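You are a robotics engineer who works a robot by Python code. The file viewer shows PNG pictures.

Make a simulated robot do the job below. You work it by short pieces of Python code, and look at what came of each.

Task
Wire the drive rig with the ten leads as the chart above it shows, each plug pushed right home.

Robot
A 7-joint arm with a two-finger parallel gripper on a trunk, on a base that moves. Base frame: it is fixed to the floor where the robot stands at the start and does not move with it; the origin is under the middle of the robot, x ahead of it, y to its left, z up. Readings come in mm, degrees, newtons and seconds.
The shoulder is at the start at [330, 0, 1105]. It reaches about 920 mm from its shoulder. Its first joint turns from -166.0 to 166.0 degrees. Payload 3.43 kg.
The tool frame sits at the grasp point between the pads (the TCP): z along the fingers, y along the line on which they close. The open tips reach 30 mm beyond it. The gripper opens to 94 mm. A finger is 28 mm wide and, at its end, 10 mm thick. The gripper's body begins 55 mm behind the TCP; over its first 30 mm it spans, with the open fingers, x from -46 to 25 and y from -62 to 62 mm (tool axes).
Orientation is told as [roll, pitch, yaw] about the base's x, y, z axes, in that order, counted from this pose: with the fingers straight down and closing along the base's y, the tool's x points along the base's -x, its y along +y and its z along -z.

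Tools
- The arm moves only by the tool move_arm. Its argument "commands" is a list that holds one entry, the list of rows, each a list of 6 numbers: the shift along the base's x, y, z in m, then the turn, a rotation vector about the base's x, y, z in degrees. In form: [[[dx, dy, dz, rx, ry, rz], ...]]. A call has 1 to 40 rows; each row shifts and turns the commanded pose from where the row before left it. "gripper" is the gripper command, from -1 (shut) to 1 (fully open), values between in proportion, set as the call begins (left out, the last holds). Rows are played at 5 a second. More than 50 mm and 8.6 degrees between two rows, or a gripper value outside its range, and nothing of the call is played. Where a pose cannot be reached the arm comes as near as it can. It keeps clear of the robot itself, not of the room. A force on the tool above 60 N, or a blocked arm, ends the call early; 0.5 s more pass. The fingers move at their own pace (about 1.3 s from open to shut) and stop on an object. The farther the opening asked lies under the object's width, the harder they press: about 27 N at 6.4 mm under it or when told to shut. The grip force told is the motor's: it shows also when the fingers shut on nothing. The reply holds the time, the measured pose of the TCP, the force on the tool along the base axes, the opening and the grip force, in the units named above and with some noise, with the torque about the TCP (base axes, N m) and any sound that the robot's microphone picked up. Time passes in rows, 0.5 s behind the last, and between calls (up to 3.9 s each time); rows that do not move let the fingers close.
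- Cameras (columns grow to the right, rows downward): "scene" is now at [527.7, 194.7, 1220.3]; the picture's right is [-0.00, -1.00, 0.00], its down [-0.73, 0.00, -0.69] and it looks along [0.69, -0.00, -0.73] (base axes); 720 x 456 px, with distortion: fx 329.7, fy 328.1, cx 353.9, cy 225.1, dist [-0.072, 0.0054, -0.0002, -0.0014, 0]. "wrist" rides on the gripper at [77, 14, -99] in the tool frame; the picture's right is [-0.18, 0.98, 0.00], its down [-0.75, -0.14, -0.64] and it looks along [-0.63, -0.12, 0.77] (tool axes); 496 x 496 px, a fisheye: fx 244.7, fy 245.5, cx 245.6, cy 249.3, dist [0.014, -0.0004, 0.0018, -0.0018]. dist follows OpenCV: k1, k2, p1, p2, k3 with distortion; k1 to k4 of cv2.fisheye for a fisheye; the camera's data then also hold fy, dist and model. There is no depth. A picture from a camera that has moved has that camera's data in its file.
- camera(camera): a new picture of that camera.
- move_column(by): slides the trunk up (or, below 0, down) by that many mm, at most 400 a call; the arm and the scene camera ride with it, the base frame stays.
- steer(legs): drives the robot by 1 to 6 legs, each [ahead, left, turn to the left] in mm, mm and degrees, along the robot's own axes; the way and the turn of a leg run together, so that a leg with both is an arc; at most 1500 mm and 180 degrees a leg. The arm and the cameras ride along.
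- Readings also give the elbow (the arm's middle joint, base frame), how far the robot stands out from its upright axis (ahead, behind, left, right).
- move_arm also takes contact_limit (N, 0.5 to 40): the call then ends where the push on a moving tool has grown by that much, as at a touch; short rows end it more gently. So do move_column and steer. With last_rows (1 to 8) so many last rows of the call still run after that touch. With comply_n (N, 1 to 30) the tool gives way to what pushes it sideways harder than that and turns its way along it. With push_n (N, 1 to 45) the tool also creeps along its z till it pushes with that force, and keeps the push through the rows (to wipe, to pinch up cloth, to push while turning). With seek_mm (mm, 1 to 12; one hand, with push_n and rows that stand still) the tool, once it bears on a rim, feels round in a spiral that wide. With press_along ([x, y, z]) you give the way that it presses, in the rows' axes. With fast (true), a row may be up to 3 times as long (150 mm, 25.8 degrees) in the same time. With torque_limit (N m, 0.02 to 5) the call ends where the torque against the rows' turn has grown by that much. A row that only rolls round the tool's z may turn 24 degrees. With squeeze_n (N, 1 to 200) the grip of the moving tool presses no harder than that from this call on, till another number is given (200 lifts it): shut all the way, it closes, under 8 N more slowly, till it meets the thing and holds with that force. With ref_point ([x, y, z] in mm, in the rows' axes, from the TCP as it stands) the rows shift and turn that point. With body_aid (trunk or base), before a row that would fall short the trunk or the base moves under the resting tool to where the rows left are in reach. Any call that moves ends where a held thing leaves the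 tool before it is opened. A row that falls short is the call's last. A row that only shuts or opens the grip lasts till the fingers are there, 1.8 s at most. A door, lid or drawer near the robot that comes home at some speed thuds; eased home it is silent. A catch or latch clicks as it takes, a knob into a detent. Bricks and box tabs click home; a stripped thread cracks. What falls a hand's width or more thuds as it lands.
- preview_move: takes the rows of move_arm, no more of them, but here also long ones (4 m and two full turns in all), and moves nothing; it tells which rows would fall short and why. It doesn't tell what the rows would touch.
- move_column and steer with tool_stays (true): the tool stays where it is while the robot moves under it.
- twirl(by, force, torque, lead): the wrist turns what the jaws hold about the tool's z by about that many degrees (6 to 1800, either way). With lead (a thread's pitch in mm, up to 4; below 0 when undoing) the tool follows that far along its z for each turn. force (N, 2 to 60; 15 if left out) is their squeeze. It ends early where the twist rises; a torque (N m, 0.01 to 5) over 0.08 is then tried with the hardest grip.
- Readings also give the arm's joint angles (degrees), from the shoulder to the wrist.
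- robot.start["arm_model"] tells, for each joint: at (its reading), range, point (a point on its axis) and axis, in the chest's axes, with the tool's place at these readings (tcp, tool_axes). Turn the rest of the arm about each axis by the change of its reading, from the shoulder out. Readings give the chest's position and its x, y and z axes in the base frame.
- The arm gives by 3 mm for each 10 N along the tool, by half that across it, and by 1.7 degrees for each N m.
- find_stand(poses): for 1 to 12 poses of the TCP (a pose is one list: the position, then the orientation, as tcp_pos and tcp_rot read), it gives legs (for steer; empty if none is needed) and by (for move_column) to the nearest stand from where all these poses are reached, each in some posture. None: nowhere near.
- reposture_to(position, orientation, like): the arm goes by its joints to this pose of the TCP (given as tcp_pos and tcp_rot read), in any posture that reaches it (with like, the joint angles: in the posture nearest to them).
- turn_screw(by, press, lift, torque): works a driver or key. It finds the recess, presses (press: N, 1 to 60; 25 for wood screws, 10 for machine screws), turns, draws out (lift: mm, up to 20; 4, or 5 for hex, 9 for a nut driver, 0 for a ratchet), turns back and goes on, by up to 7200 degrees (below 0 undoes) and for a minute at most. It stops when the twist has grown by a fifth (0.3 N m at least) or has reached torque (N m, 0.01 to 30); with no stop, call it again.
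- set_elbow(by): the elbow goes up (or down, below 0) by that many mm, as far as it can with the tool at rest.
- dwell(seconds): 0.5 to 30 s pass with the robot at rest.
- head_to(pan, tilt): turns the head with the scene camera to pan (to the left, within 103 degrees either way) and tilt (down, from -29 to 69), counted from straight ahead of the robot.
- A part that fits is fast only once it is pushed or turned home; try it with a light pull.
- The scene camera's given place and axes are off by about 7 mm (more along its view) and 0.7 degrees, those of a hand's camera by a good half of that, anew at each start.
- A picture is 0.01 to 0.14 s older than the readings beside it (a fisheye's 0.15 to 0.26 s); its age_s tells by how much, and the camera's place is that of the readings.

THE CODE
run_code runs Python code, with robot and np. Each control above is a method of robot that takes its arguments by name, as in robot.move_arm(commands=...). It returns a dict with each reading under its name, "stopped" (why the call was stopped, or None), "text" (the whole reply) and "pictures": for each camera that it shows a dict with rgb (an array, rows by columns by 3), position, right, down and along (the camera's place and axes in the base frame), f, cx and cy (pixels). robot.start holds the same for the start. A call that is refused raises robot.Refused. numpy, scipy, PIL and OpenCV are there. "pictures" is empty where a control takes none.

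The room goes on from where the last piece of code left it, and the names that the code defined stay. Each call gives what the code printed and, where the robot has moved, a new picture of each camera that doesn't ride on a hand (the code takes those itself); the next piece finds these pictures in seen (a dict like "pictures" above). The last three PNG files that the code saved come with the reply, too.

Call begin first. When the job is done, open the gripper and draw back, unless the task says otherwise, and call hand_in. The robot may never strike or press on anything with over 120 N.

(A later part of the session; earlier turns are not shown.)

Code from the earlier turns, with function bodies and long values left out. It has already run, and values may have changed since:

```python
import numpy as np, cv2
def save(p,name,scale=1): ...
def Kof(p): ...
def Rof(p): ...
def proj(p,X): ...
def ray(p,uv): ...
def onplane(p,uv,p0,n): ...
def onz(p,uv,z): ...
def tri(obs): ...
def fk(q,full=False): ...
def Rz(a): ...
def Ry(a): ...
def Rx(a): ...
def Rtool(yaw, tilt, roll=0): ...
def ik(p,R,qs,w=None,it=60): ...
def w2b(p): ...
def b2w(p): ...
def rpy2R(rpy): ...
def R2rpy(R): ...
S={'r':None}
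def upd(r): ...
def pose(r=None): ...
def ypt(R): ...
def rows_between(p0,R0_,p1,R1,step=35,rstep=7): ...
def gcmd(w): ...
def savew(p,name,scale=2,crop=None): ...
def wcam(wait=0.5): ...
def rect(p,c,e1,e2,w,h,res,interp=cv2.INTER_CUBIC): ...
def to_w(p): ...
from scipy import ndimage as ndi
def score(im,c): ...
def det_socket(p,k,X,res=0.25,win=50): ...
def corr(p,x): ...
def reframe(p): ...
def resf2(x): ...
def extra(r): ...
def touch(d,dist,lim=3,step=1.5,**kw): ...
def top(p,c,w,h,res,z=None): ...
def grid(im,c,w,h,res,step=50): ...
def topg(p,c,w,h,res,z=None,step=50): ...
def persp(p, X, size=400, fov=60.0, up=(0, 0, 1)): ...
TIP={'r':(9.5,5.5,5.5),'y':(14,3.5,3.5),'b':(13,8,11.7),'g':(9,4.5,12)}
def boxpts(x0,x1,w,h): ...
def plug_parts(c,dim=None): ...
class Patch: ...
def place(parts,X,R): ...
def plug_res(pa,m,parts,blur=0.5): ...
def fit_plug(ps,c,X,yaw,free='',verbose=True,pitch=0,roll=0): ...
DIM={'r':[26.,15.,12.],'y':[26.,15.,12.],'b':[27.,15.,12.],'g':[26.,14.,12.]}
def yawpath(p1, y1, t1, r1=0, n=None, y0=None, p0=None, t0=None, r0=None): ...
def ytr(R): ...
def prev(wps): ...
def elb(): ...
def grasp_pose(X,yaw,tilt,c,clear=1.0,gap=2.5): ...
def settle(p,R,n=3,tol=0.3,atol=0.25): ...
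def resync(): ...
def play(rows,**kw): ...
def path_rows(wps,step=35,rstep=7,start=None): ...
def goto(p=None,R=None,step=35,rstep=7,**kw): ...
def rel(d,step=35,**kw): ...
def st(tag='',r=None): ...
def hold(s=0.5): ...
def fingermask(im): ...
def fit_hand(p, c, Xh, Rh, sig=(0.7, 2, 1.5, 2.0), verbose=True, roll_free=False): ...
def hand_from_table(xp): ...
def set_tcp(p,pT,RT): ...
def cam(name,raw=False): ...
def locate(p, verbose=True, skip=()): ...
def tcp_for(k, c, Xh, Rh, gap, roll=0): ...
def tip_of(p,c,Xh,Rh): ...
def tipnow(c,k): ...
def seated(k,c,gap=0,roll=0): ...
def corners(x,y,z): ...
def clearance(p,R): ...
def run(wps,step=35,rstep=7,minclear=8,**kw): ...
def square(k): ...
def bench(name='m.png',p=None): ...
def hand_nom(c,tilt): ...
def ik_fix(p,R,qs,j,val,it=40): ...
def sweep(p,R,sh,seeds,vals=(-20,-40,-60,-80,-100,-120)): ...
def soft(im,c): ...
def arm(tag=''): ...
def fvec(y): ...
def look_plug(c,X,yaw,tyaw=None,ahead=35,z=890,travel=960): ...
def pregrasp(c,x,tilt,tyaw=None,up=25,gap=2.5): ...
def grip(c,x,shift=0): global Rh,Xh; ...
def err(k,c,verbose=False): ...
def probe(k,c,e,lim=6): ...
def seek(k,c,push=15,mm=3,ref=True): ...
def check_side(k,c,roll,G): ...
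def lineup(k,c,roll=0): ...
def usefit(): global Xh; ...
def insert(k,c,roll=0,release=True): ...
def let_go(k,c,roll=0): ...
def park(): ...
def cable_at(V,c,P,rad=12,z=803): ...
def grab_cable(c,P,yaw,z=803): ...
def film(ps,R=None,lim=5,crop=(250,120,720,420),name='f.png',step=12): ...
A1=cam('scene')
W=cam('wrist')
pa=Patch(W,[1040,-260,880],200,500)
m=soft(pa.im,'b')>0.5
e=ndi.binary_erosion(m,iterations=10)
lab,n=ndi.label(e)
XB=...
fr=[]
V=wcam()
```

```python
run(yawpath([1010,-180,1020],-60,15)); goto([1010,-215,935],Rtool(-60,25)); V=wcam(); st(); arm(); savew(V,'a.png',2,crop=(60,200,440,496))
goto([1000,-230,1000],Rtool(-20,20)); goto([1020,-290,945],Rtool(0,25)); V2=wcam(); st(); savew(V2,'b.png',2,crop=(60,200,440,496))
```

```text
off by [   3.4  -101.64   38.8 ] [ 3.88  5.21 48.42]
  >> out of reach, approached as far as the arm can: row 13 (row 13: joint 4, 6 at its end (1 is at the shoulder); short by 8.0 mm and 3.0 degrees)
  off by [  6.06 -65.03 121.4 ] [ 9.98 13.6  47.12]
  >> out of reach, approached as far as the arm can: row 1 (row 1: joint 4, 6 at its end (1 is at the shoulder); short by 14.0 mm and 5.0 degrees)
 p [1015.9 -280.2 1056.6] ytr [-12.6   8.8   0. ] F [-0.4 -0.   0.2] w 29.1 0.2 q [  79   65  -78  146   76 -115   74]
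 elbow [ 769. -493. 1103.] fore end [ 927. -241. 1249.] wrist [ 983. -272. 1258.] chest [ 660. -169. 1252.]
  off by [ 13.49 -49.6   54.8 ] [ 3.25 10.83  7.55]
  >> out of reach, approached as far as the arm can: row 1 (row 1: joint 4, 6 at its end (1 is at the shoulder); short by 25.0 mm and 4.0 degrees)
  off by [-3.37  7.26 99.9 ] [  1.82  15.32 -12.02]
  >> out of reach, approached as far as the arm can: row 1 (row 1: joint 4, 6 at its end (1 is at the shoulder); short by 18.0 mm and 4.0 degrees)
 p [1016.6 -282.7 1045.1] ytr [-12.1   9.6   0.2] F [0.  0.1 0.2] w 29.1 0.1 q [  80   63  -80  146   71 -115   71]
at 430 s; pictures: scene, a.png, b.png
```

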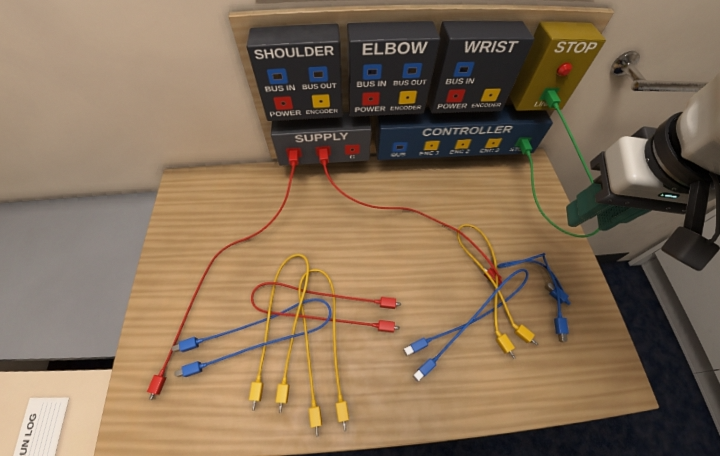

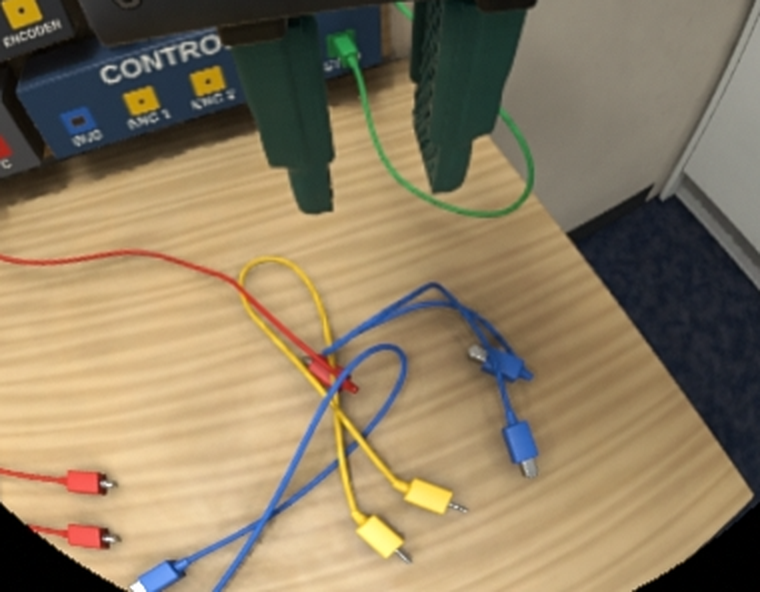

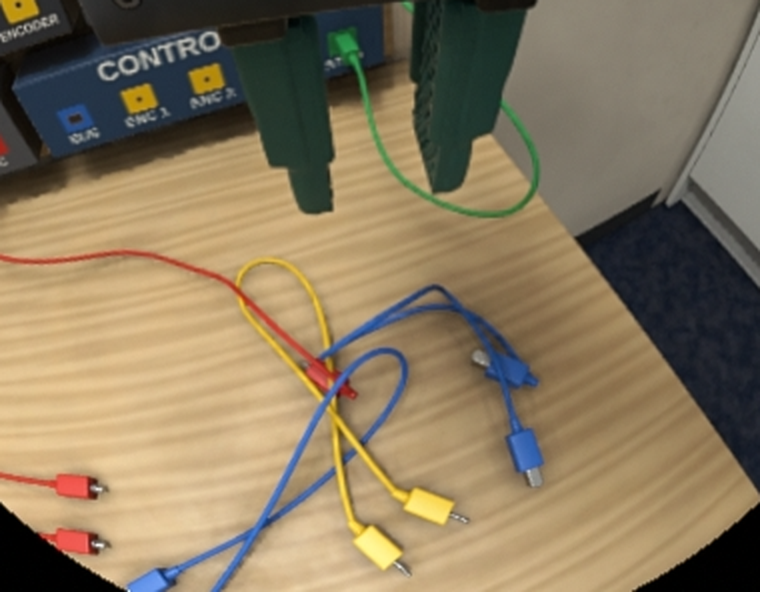

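```python
_play=play
def play(rows,**kw):
    r=_play(rows,**kw)
    if r['stopped'] and 'out of reach' in r['stopped'] or 'out of reach' in S['extra']: raise RuntimeError('out of reach')
    return r
goto([1090,-260,1020],Rtool(0,5))
ok=grab_cable('r',(1155,-163),50)
if ok: film([(1155,-160,890),(1150,-150,950),(1145,-130,1000),(1140,-100,1030)],crop=(300,130,620,380))
```

```text
cable [1156.72 -164.29] 50 area 89
  >> stopped in row 9: touch
touch p [1157.2 -165.5  830.8] ytr [50.   0.4  0. ] F [-0.2 -0.2  1.7] w 21.8 0.1 q [  50   68 -106  104   64  -80   11]
shut p [1157.5 -165.6  830.9] ytr [50.   0.4  0. ] F [-0.6 -0.2 -0. ] w 2.9 27.0 q [  50   68 -106  104   64  -80   11]
 p [1153.6 -158.4  888.8] ytr [50.   0.4  0. ] F [-0.3 -0.3 -0.2] w 2.9 27.1 q [  50   72 -101  110   69  -86   14]
 p [1149.6 -148.5  948.1] ytr [50.   0.4  0. ] F [-0.4 -0.1 -0.3] w 2.9 26.9 q [ 50  76 -96 115  75 -90  17]
 p [1145.7 -130.  1001. ] ytr [50.   0.4  0. ] F [ 0.1  0.5 -0.4] w 2.9 27.4 q [ 48  80 -91 118  80 -94  21]
 p [1139.   -99.8 1030.6] ytr [50.   0.4  0. ] F [-0.1 -0.3 -0.2] w 2.9 27.0 q [ 44  81 -87 119  84 -96  25]
at 454 s; pictures: scene, look.png, f.png
```

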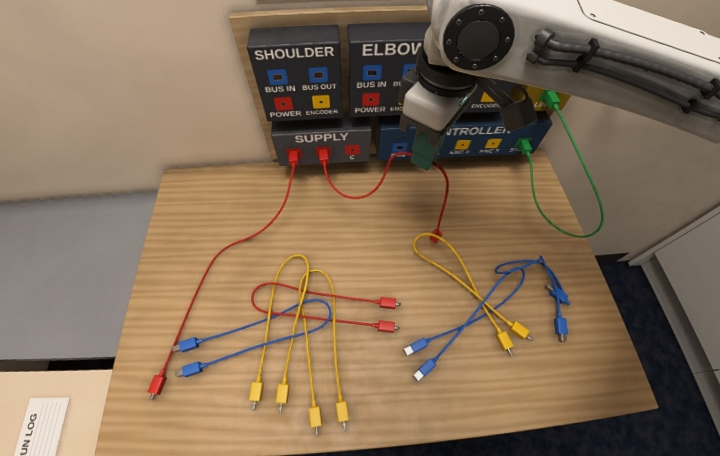

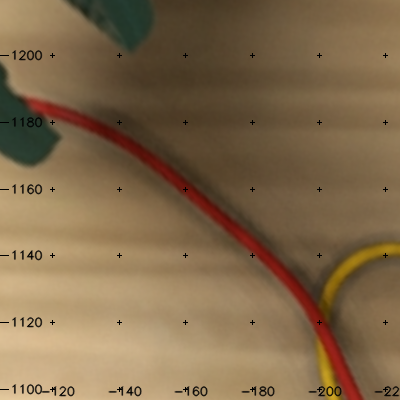

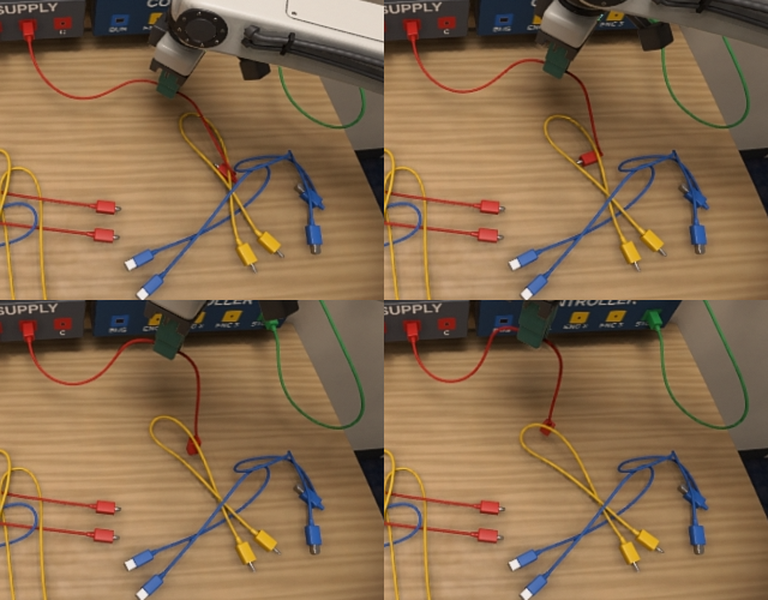

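```python
film([(1160,-70,1035),(1160,-20,1040)],crop=(250,130,570,380))
```

```text
p [1160.3  -69.4 1034.9] ytr [50.   0.4  0. ] F [-0.4 -0.4  0.4] w 2.9 27.4 q [ 39  83 -87 113  84 -96  26]
 p [1159.4  -19.6 1038.6] ytr [50.   0.4  0. ] F [ 0.1  0.1 -0. ] w 2.9 26.9 q [ 32  83 -86 111  85 -96  30]
at 461 s; pictures: scene, f.png
```

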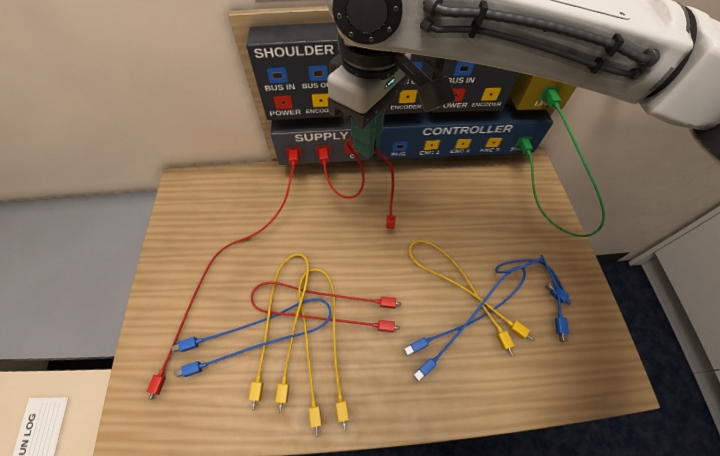

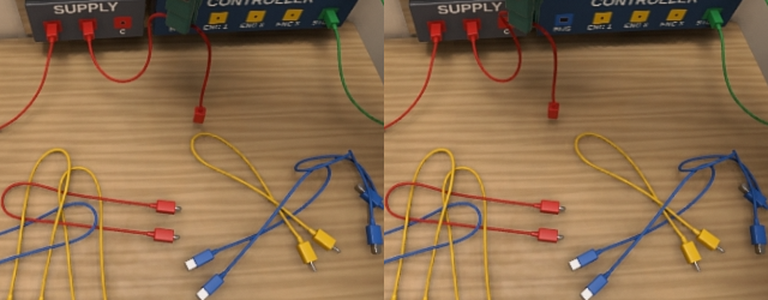

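```python
def drop_cable():
    play([[0]*6]*4,gripper=gcmd(40)); hold(0.7); rel([0,0,30],step=6); hold(); V=cam('wrist'); savew(V,'rel.png',1.2,crop=(100,180,400,420))
goto([1180,-30,1035],Rtool(85,0),step=10); hold(1)
film([(1175,-30,1000),(1135,-25,935),(1090,-20,875),(1062,-15,836)],crop=(250,130,570,380))
drop_cable()
```

```text
p [1175.9  -28.3  999.9] ytr [84.6 -0.3  0.2] F [ 0.3 -0.2 -0.6] w 2.9 26.9 q [ 32  81 -90 106  81 -93  -9]
 p [1135.6  -24.9  934.2] ytr [84.6 -0.3  0.3] F [-0.   0.1  0.3] w 2.9 26.7 q [ 34  76 -97 112  74 -89  -4]
 p [1091.6  -19.7  875. ] ytr [84.6 -0.3  0.3] F [ 0.4 -0.  -0.3] w 2.9 26.9 q [  36   70 -105  116   66  -86    1]
 p [1062.1  -12.9  836.4] ytr [84.6 -0.3  0.3] F [-0.1  0.   0.4] w 2.9 27.2 q [  37   66 -110  118   60  -85    3]
at 482 s; pictures: scene, f.png, rel.png
```

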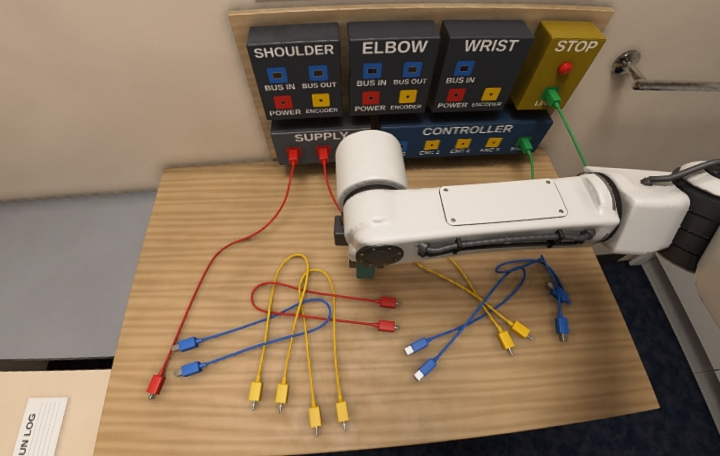

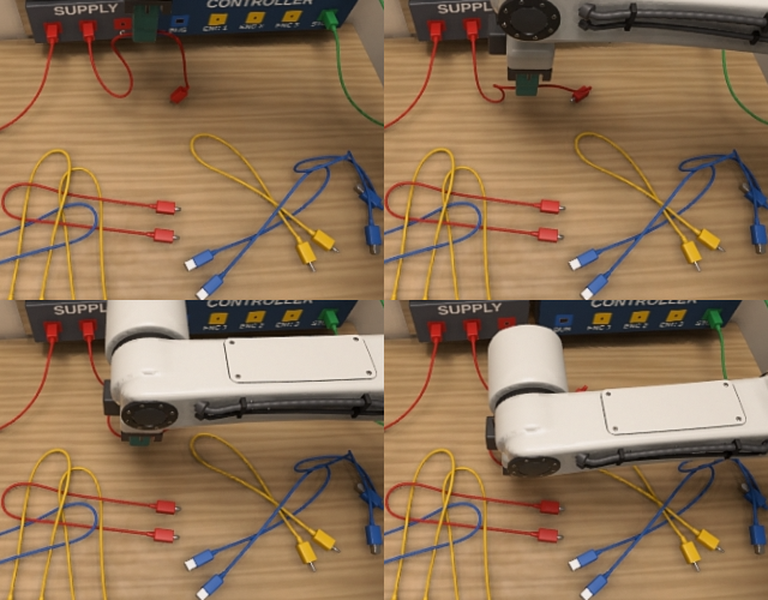

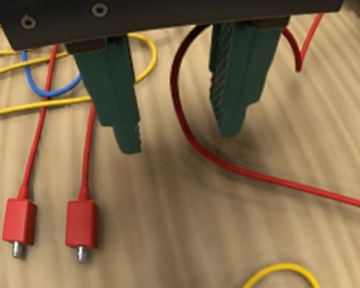

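```python
rel([0,0,90],step=15); run(yawpath([1200,-110,930],0,5)); goto([1205,-105,900]); V=wcam()
save(topg(V,(1170,-90),200,150,0.3,z=807,step=25),'a.png')
```

```text
at 488 s; pictures: scene, a.png
```

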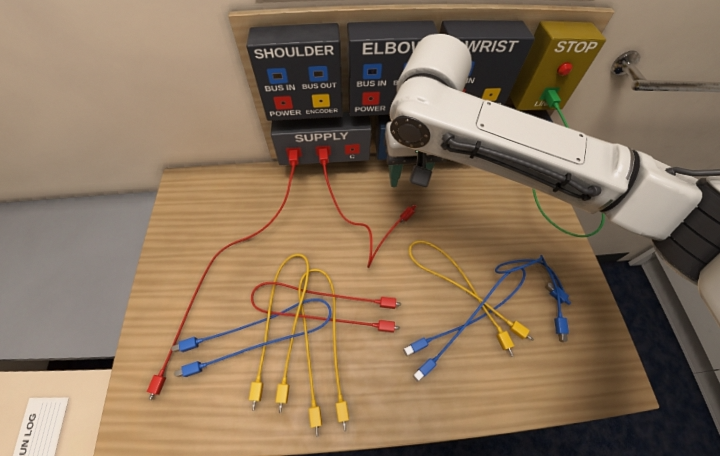

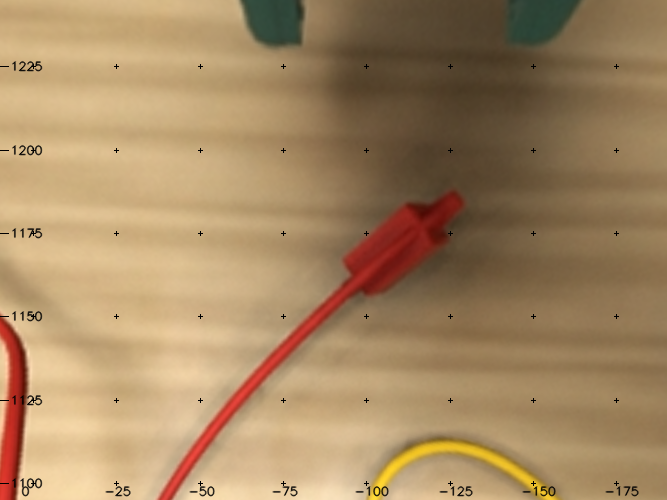

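```python
goto([1170,-90,950])
ok=grab_cable('r',(1137,-72),-43,z=808)
if ok:
    goto([1160,-85,900],step=10); goto([1205,-80,965],Rtool(0,0),step=10); hold(1.5)
    film([(1185,-78,925),(1150,-76,890),(1110,-74,855),(1080,-72,836)],crop=(280,130,540,330),step=6)
    drop_cable(); rel([0,0,50],step=15); goto([1200,-85,905]); V=wcam(); save(topg(V,(1160,-80),160,130,0.3,z=807,step=25),'a.png')
```

```text
cable [1135.91  -73.14] -47 area 88
  >> stopped in row 9: touch
touch p [1134.9  -72.   831.3] ytr [-47.   -0.   -0.2] F [-1.  -0.3  1.5] w 21.8 0.0 q [  41   62 -103  106   60  -87  118]
shut p [1135.2  -72.   831.5] ytr [-47.   -0.   -0.3] F [0.1 0.2 0. ] w 3.2 27.1 q [  41   62 -103  106   60  -87  118]
Traceback (most recent call last):
  File "code63", line 5, in <module>
    goto([1160,-85,900],step=10); goto([1205,-80,965],Rtool(0,0),step=10); hold(1.5)
                                  ~~~~^^^^^^^^^^^^^^^^^^^^^^^^^^^^^^^^^^^
  File "code23", line 30, in goto
    return run([(p,R)],step,rstep,**kw)
  File "code30", line 13, in run
    if min(c)<minclear: raise RuntimeError('too near %s at %s %s'%(c,p,ytr(R)))
                        ^^^^^^^^^^^^^^^^^^^^^^^^^^^^^^^^^^^^^^^^^^^^^^^^^^^^^^^
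RuntimeError: too near (np.float64(5.546284777527717), np.float64(210.85003535772114)) at [1199.41  -80.62  956.89] [-5.88 -0.01 -0.03]
at 502 s; pictures: scene, look.png
```

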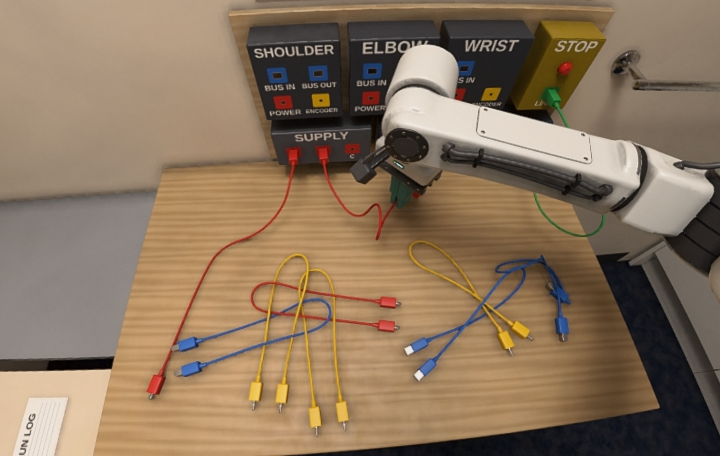

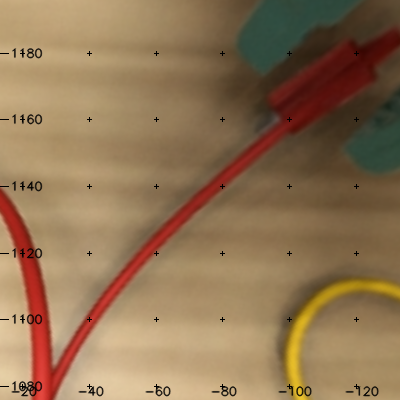

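```python
goto([1190,-80,960],Rtool(0,0),step=10); hold(1.5)
V=cam('wrist'); A1=cam('scene')
save(np.hstack([persp(V,[1225,-80,880],450,170),persp(A1,[1215,-80,880],450,220)]),'a.png')
```

```text
at 506 s; pictures: scene, a.png
```

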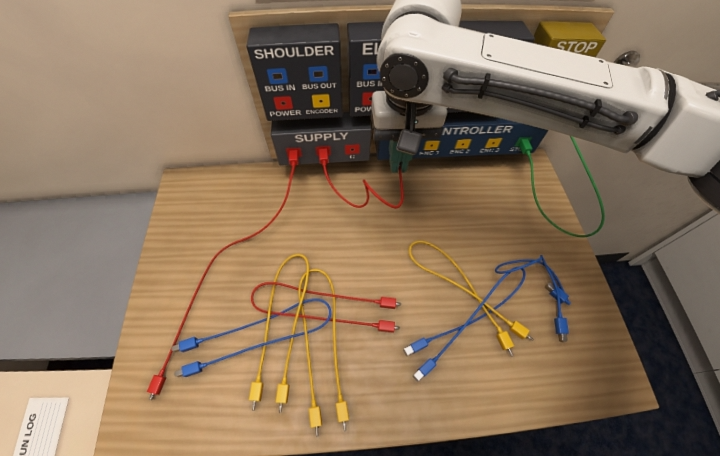

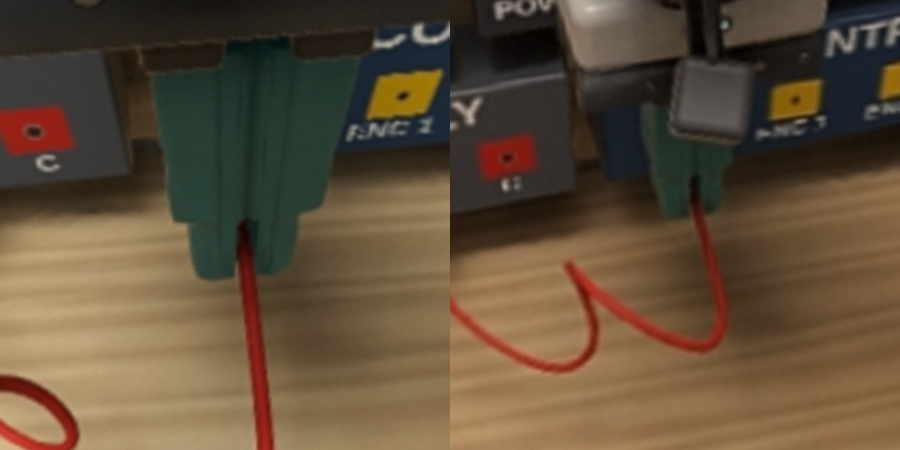

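```python
goto([1150,-80,975],Rtool(70,0),step=10); hold(1.5)
V=cam('wrist'); A1=cam('scene')
save(np.hstack([persp(V,[1165,-40,900],450,170),persp(A1,[1160,-55,920],450,200)]),'a.png')
```

```text
at 511 s; pictures: scene, a.png
```

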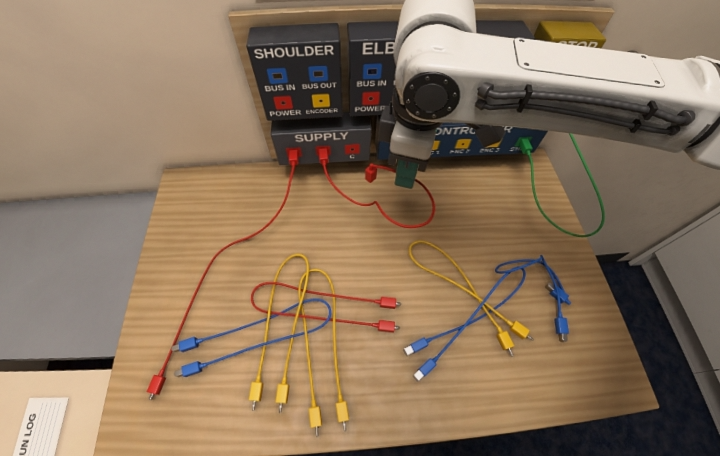

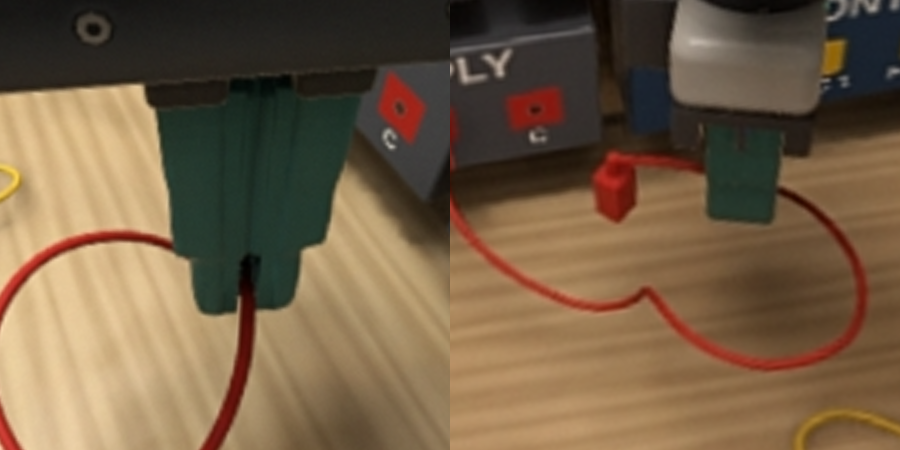

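```python
goto([1185,-45,900],Rtool(20,0),step=10); hold(1)
goto([1175,-48,872],step=5); goto([1090,-78,836],step=4); hold()
drop_cable(); rel([0,0,50],step=15); goto([1190,-55,905],Rtool(10,5)); V=wcam(); save(topg(V,(1155,-55),160,130,0.3,z=807,step=25),'a.png')
```

```text
at 529 s; pictures: scene, rel.png, a.png
```

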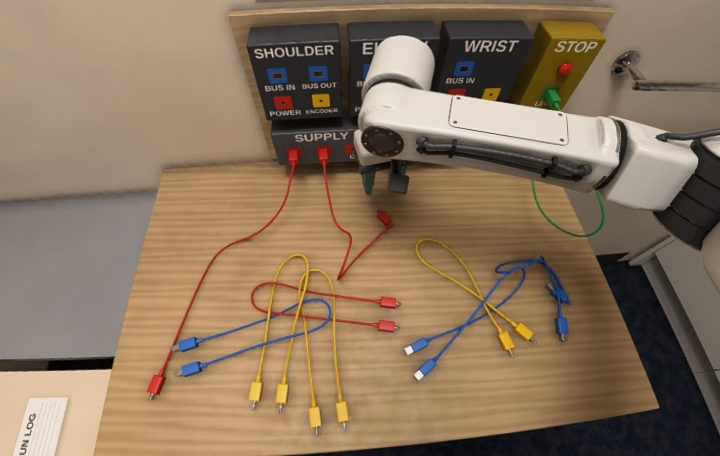

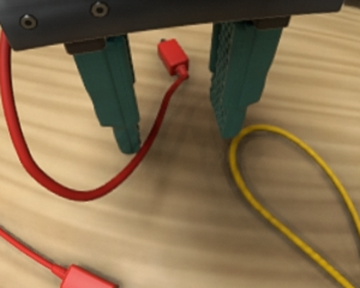

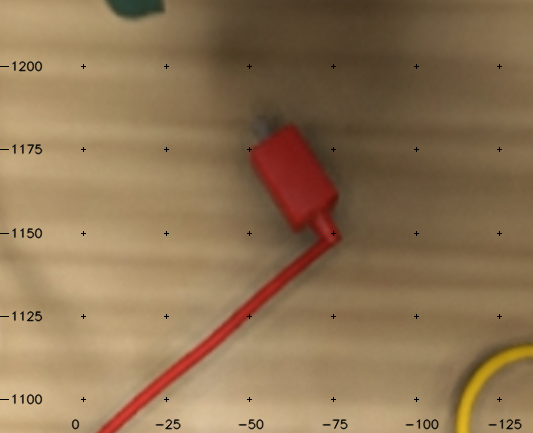

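```python
TIP0={'r':(9.5,5.5,5.5),'y':(14,3.5,3.5),'b':(13,8,11.7),'g':(9,4.5,12)}
L0={'r':26.,'y':26.,'b':26.5,'g':26.}
def setdim(c,side=False):
    DIM[c]=[L0[c],12.,15.] if side else [L0[c],15.,12.]; t=TIP0[c]; TIP[c]=(t[0],t[2],t[1]) if side else t; S['side']=side
def fit_both(U,c,X,yaw):
    res=[]
    for side in (False,True):
        setdim(c,side); x,im=fit_plug(U,c,X[:2],yaw,verbose=False)
        pa=Patch(U[0],x[:3],70,140); pp=place(plug_parts(c),x[:3],Rz(x[3])); mod,d=plug_res(pa,None,pp); w=(d<2.5)&(pa.sd(pp[2])>0.8)
        res.append((np.sqrt(np.mean((mod-soft(pa.im,c))[w]**2)),side,x,im))
    print('flat',np.round(res[0][2][:4],1),round(res[0][0],3),'side',np.round(res[1][2][:4],1),round(res[1][0],3))
    b=min(res,key=lambda r:r[0]); setdim(c,b[1]); return b[2],np.hstack([r[3] for r in res])
def look_plug(c,X,yaw,tyaw=None,ahead=35,z=890,travel=960):
    tyaw=yaw if tyaw is None else tyaw
    p=np.array([X[0],X[1],z])+fvec(tyaw)*ahead
    pc=S['cmd'][0]; zt=max(travel,min(pc[2],1000))
    if np.linalg.norm(p[:2]-pc[:2])>60 or abs(tyaw-ytr(S['cmd'][1])[0])>30:
        if pc[2]<travel-20: goto([pc[0],pc[1],travel])
        run(yawpath([p[0],p[1],zt],tyaw,10),gripper=gcmd(29))
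    goto(p,Rtool(tyaw,10),gripper=gcmd(29))
    U=wcam(); x,im=fit_both([U],c,X,yaw); S['U']=U; S['x']=x
    save(np.hstack([im,topg(U,x[:2],140,140,0.5,step=40)]),'look.png'); return x
def pick(c,x,tilt,width=29):
    play([[0]*6],gripper=gcmd(width)) if width!=29 else None
    x2=pregrasp(c,x,tilt); pg,Rg=S['pg']; sh=float((x2[:3]-x[:3])@Rg[:,1]); print('side shift',round(sh,1))
    if abs(sh)>2.5: return False
    ok=grip(c,x,shift=0.5*sh)
    if ok and abs(S['r']['grip_width']-(DIM[c][1]-0.2))>1.2: print('WIDTH differs'); return False
    if ok: usefit()
    return ok
x=look_plug('r',(1167,-63),28,ahead=25)
ok=pick('r',x,35); print(ok)
```

```text
flat [1167.   -63.2  806.6   31.6] 0.131 side [1166.3  -63.1  808.1   33.1] 0.298
pre p [1151.5  -72.1  861.3] ytr [31.4 35.   0. ] F [-0.4  0.4 -0.4] w 29.2 0.0 q [  59   58 -115  118   26  -60   46]
 elbow [ 856. -411. 1049.] fore end [ 996. -114. 1002.] wrist [1052. -133. 1029.] chest [ 662. -170. 1257.]
clear [86. 50.]
r [1166.2  -63.2  806.6   31.3    0.     0.    26.    15.    12. ] rms 0.193
side shift 0.4
  >> stopped in row 10: touch
touch p [1151.1  -72.7  832.7] ytr [31.4 35.   0. ] F [-0.2  0.   1.4] w 29.2 0.0 q [  59   56 -118  115   24  -56   46]
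shut p [1151.6  -72.3  833.6] ytr [31.8 35.  -0.1] F [ 0.  -0.2 -0. ] w 14.7 26.5 q [  59   57 -118  115   24  -56   45]
from table [ 0.74  0.2  32.19]
hand fit d(along,side,up,pitch) [-1.5  0.   0.   0.3] rms 0.23 Xh [ 2.   0.2 31.3]
hand fit d(along,side,up,pitch) [-1.7  0.1 -0.1  0.6] rms 0.23 Xh [ 2.2  0.3 31.3]
Xh [ 2.05  0.24 31.31]
True
at 541 s; pictures: scene, look.png, pre.png, hand.png
```

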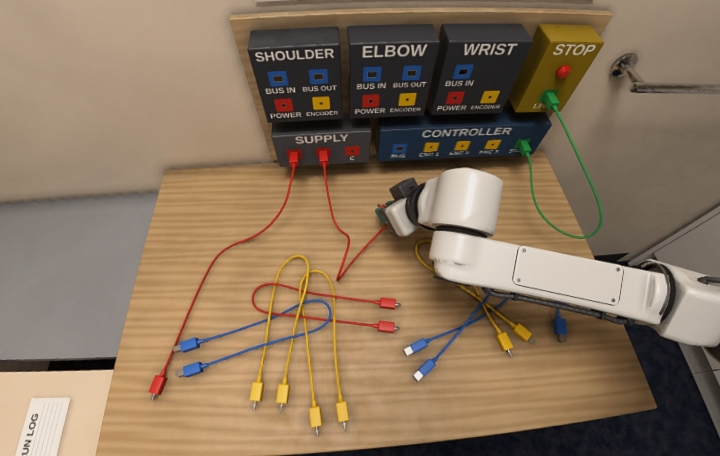

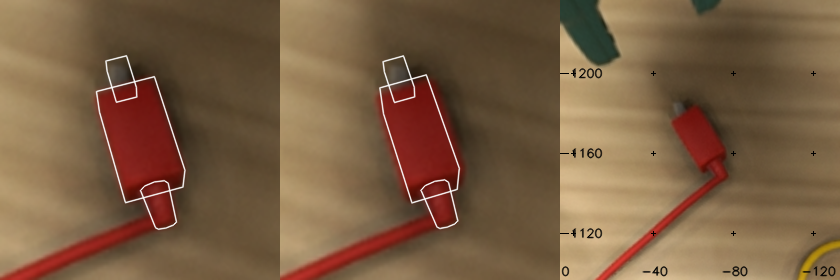

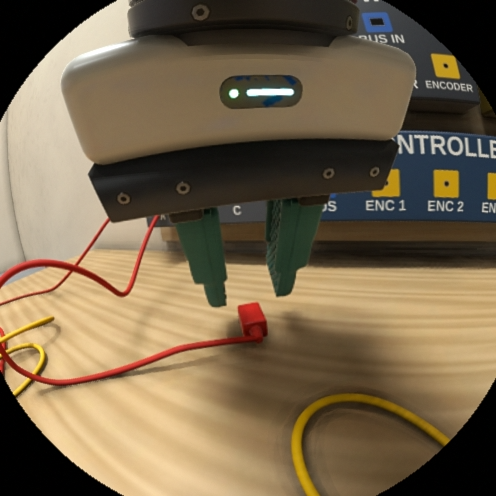

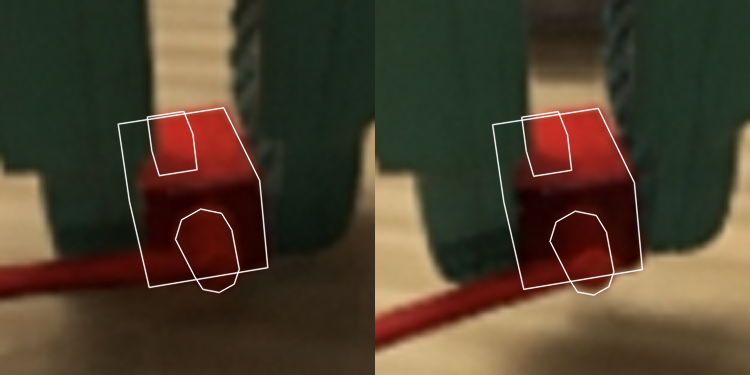

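```python
Xh=np.array([1.1,0.2,32.0])
goto([1140,-50,950],step=20); run(yawpath([1170,95,1030],0,35),step=25)
insert('SHpow','r'); park(); M=bench()
```

```text
at 22 p [1215.2  101.3 1027.6] ytr [ 0.1 35.2  0.1] F [0.2 0.5 0.7] w 14.7 27.0 q [ 16  68 -86 106  34 -97  84]
 elbow [1004. -218. 1120.] fore end [1043.  108. 1159.] wrist [1096.  102. 1196.] chest [ 662. -170. 1258.]
locate ['ELout', 'SHenc', 'ELpow', 'ELenc', 'C'] d [-1.04  0.21  0.15 -0.04  0.02 -0.22] rms px 0.13
  tip err [-20.8   0.3  -0.7] axis yaw,pitch [-0.1  0.2] F [-0.4  0.  -0.2]
  tip err [-12.2  -0.8  -0.4] axis yaw,pitch [-0.1  0.3] F [ 0.1 -0.1  0.2]
  tip err [-6.6  0.1 -1. ] axis yaw,pitch [-0.   0.3] F [-0.3  0.3 -0.4]
  tip err [-6.4  0.2 -0.4] axis yaw,pitch [-0.   0.2] F [0.2 0.4 0.2]
  >> stopped in row 15: touch
  tip err [1.8 0.7 1.1] axis yaw,pitch [ 0.2 -0. ] F [-0.9  2.3 -2. ]
  >> the tool went since the first touch: [5.5, 2.7, -0.2] | heard: snap | stopped in row 5: it sank and bears again, or is held from two sides; the commanded pose is now the measured one
  tip err [8.4 0.7 1.1] axis yaw,pitch [-0.7  0.1] F [-1.9  0.3  0.4]
RESULT SHpow snap True depth 8.4 width 14.7
at 566 s; pictures: scene, chk.png, m.png
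```

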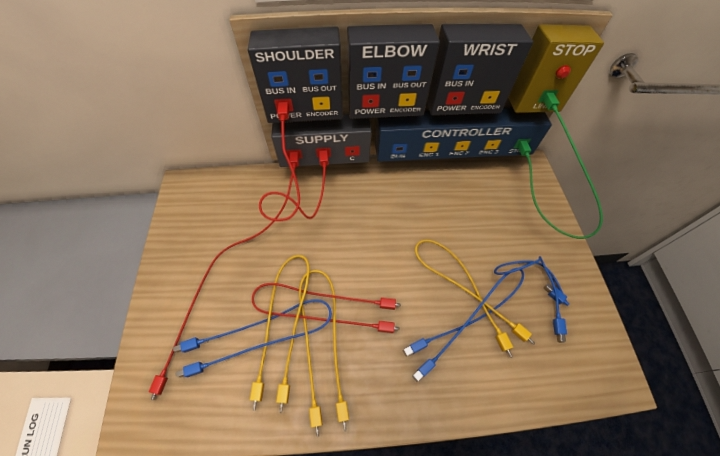

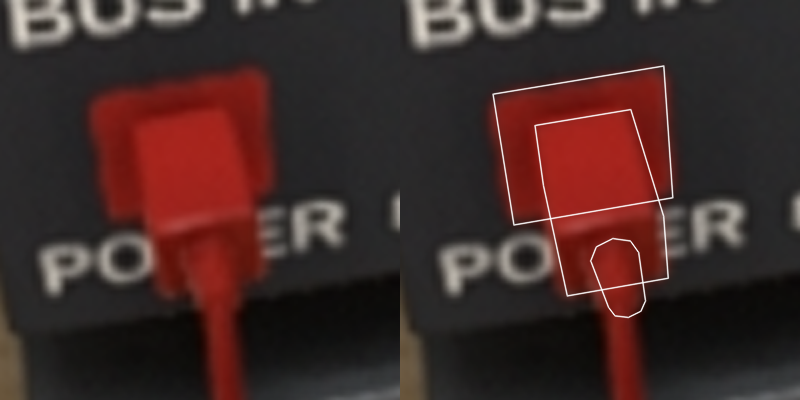

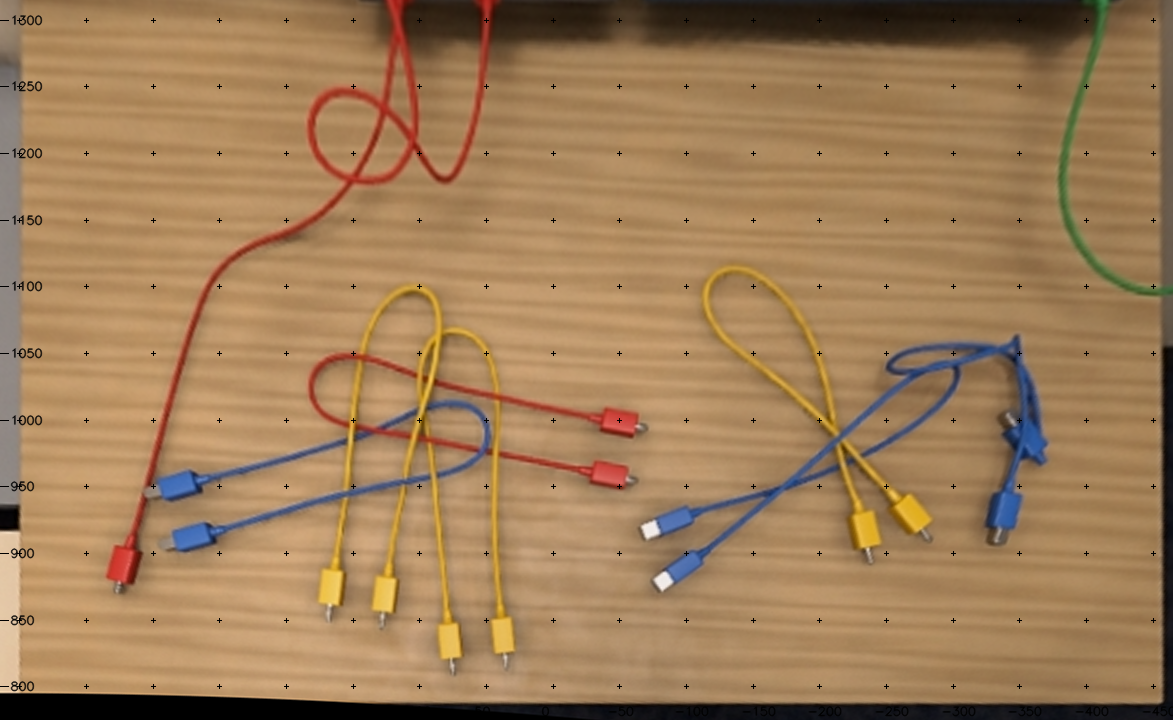

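```python
x=look_plug('b',(930,-337),172,z=905,travel=980); st(); arm()
for t in (45,40,35):
    pg,Rg=grasp_pose(x,x[3],t,'b'); print(t,end=' '); prev([(pg+[0,0,35],Rg),(pg,Rg)])
savew(S['U'],'w.png',1.5)
```

```text
off by [ 15.92 -12.23  11.9 ] [ -0.17  -0.68 -12.35]
  >> out of reach, approached as far as the arm can: row 17 (row 17: joint 4 at its end (1 is at the shoulder); short by 12.0 mm and 6.0 degrees)
Traceback (most recent call last):
  File "code69", line 2, in <module>
    x=look_plug('b',(930,-337),172,z=905,travel=980); st(); arm()
  File "code67", line 20, in look_plug
    run(yawpath([p[0],p[1],zt],tyaw,10),gripper=gcmd(29))
    ~~~^^^^^^^^^^^^^^^^^^^^^^^^^^^^^^^^^^^^^^^^^^^^^^^^^^
  File "code30", line 14, in run
    return play(rows,**kw)
  File "code59", line 5, in play
    if r['stopped'] and 'out of reach' in r['stopped'] or 'out of reach' in S['extra']: raise RuntimeError('out of reach')
                                                                                        ^^^^^^^^^^^^^^^^^^^^^^^^^^^^^^^^^^
RuntimeError: out of reach
at 570 s; pictures: scene
```

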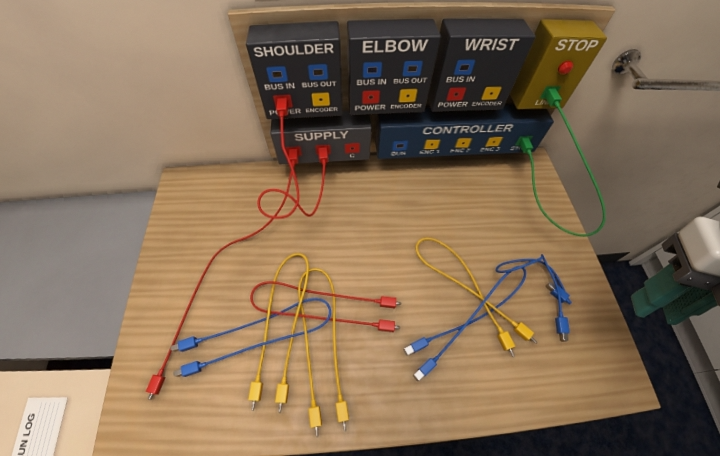

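```python
def drive(da,dl):
    hd=S['r']['robot x, y, heading'][2]; v=Rz(-hd)@w2b([da,dl,0])
    r=upd(robot.steer(legs=[[float(v[0]),float(v[1]),0]],tool_stays=True)); resync(); print('drive',r['stopped'],np.round(b2w(r['chest position'])))
def trunk(dz):
    r=upd(robot.move_column(by=dz,tool_stays=True)); resync(); print('trunk',r['stopped'],np.round(b2w(r['chest position'])))
drive(-65,0); trunk(30); st()
x=look_plug('b',(930,-337),172,z=905,travel=980); st(); arm()
for t in (45,40,35):
    pg,Rg=grasp_pose(x,x[3],t,'b'); print(t,end=' '); prev([(pg+[0,0,35],Rg),(pg,Rg)])
savew(S['U'],'w.png',1.5)
```

```text
drive None [ 597. -171. 1246.]
trunk None [ 596. -170. 1275.]
 p [ 911.1 -344.4 1011.7] ytr [159.6   9.5   0.1] F [0.3 0.4 0. ] w 29.1 0.0 q [  88   88  -99  136   91  -88 -111]
flat [ 931.3 -336.1  806.6  171.3] 0.198 side [ 933.7 -335.8  808.1  169. ] 0.379
 p [ 892.5 -333.   907.8] ytr [171.8   9.9  -0.1] F [ 0.   0.1 -0.1] w 29.1 0.1 q [  87   80 -115  134   74  -84 -121]
 elbow [ 655. -530. 1195.] fore end [ 879. -298. 1120.] wrist [ 928. -338. 1110.] chest [ 596. -170. 1275.]
45 every row is in reach
40 every row is in reach
35 every row is in reach
at 575 s; pictures: scene, look.png, w.png
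```

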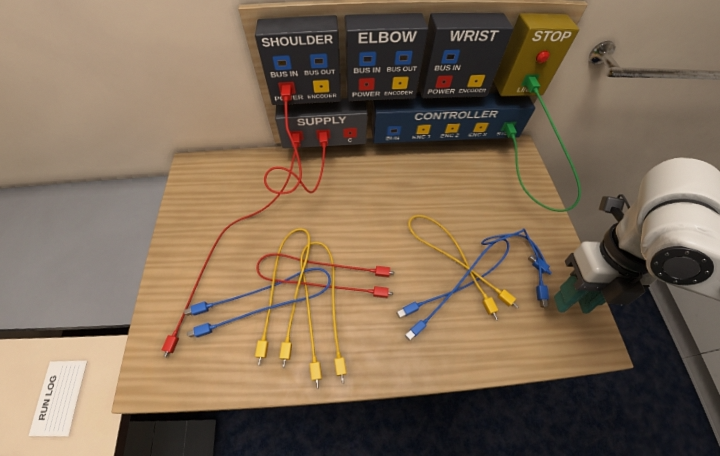

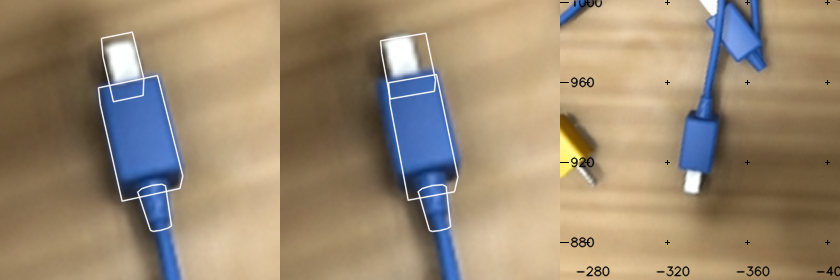

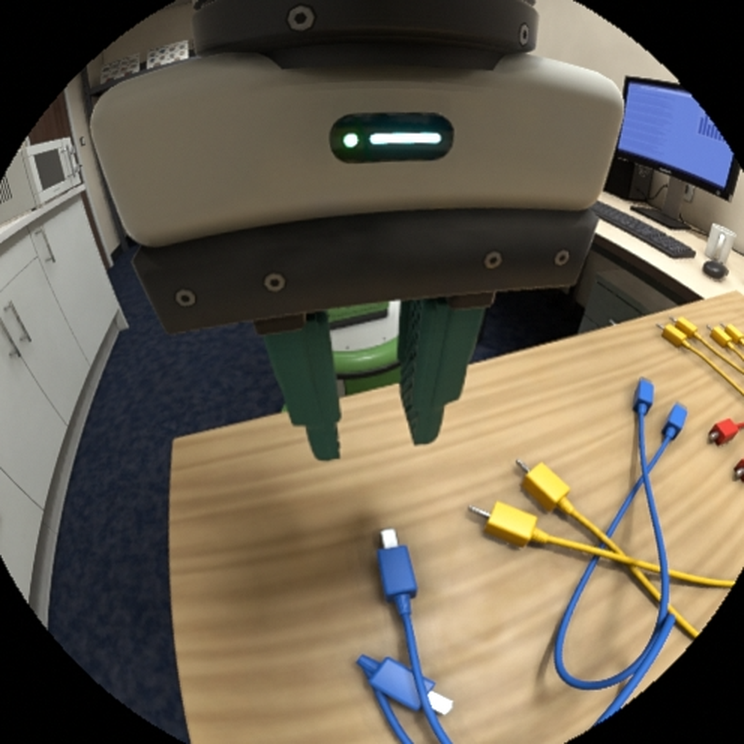

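```python
x2=pregrasp('b',x,40); save(persp(cam('scene'),[1010,-330,840],600,300),'a.png')
```

```text
pre p [ 950.2 -339.6  858.8] ytr [171.2  40.1  -0.1] F [ 1.1  0.3 -0.9] w 29.1 0.1 q [  64   75 -112   94  101  -99 -136]
 elbow [ 790. -469. 1166.] fore end [1054. -310. 1044.] wrist [1080. -361. 1015.] chest [ 596. -170. 1275.]
clear [124.  38.]
b [ 929.7 -334.5  806.6  171.4    0.     0.    26.5   15.    12. ] rms 0.213
at 577 s; pictures: scene, pre.png, a.png
```

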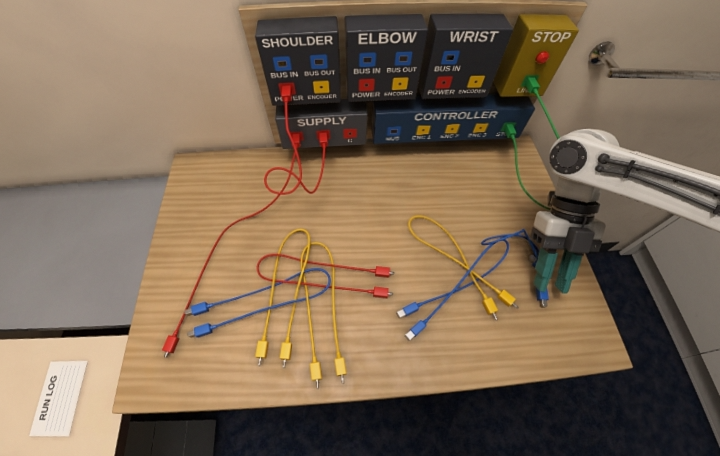

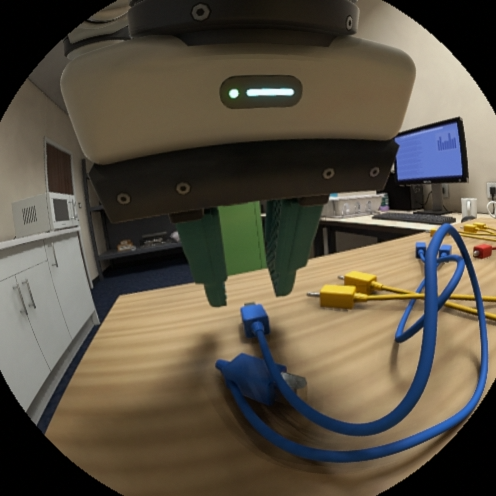

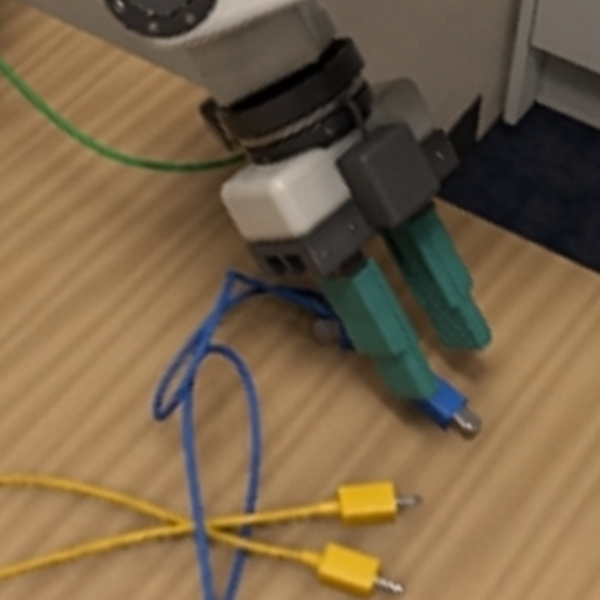

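```python
pg,Rg=S['pg']; sh=float((x2[:3]-x[:3])@Rg[:,1]); print(sh)
ok=grip('b',x,shift=0.5*sh); usefit()
if ok: film([(955,-345,930),(960,-350,1000),(965,-355,1070),(970,-355,1140)],crop=(350,130,720,420),step=15)
```

```text
-1.2852369858526758
  >> stopped in row 8: touch
touch p [ 949.5 -339.6  831. ] ytr [171.2  40.2  -0.1] F [-0.9  0.7  1.6] w 29.0 0.1 q [  63   72 -113   91   98  -98 -138]
shut p [ 950.3 -338.9  833. ] ytr [171.2  40.1  -0.1] F [-0.1 -0.1  0.2] w 15.1 26.9 q [  63   72 -113   91   98  -98 -138]
from table [ 1.69  0.2  32.67]
hand fit d(along,side,up,pitch) [ 0.7 -0.9  0.8 -0.9] rms 0.091 Xh [ 0.6 -0.7 32.5]
hand fit d(along,side,up,pitch) [ 0.2 -1.3  2.1 -0.1] rms 0.055 Xh [ 0.2 -1.1 31.2]
Xh [ 0.4  -0.36 31.87]
 p [ 956.  -346.3  932.5] ytr [171.2  40.1  -0.1] F [ 0.   0.2 -0.3] w 15.1 27.0 q [  65   84 -108  100  109 -101 -134]
 p [ 960.1 -351.  1002. ] ytr [171.2  40.1  -0.1] F [-0.4 -0.3  0. ] w 15.1 27.3 q [  65   92 -106  102  117 -102 -134]
 p [ 965.9 -353.1 1069.7] ytr [171.2  40.1  -0.1] F [-0.1 -0.1 -0.6] w 15.1 27.1 q [  65  100 -104  103  126 -103 -135]
 p [ 968.5 -354.6 1139.2] ytr [171.2  40.1  -0.1] F [ 0.2 -0.2 -0.4] w 15.1 27.2 q [  66  106  -99  101  132 -108 -135]
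at 600 s; pictures: scene, hand.png, f.png
```

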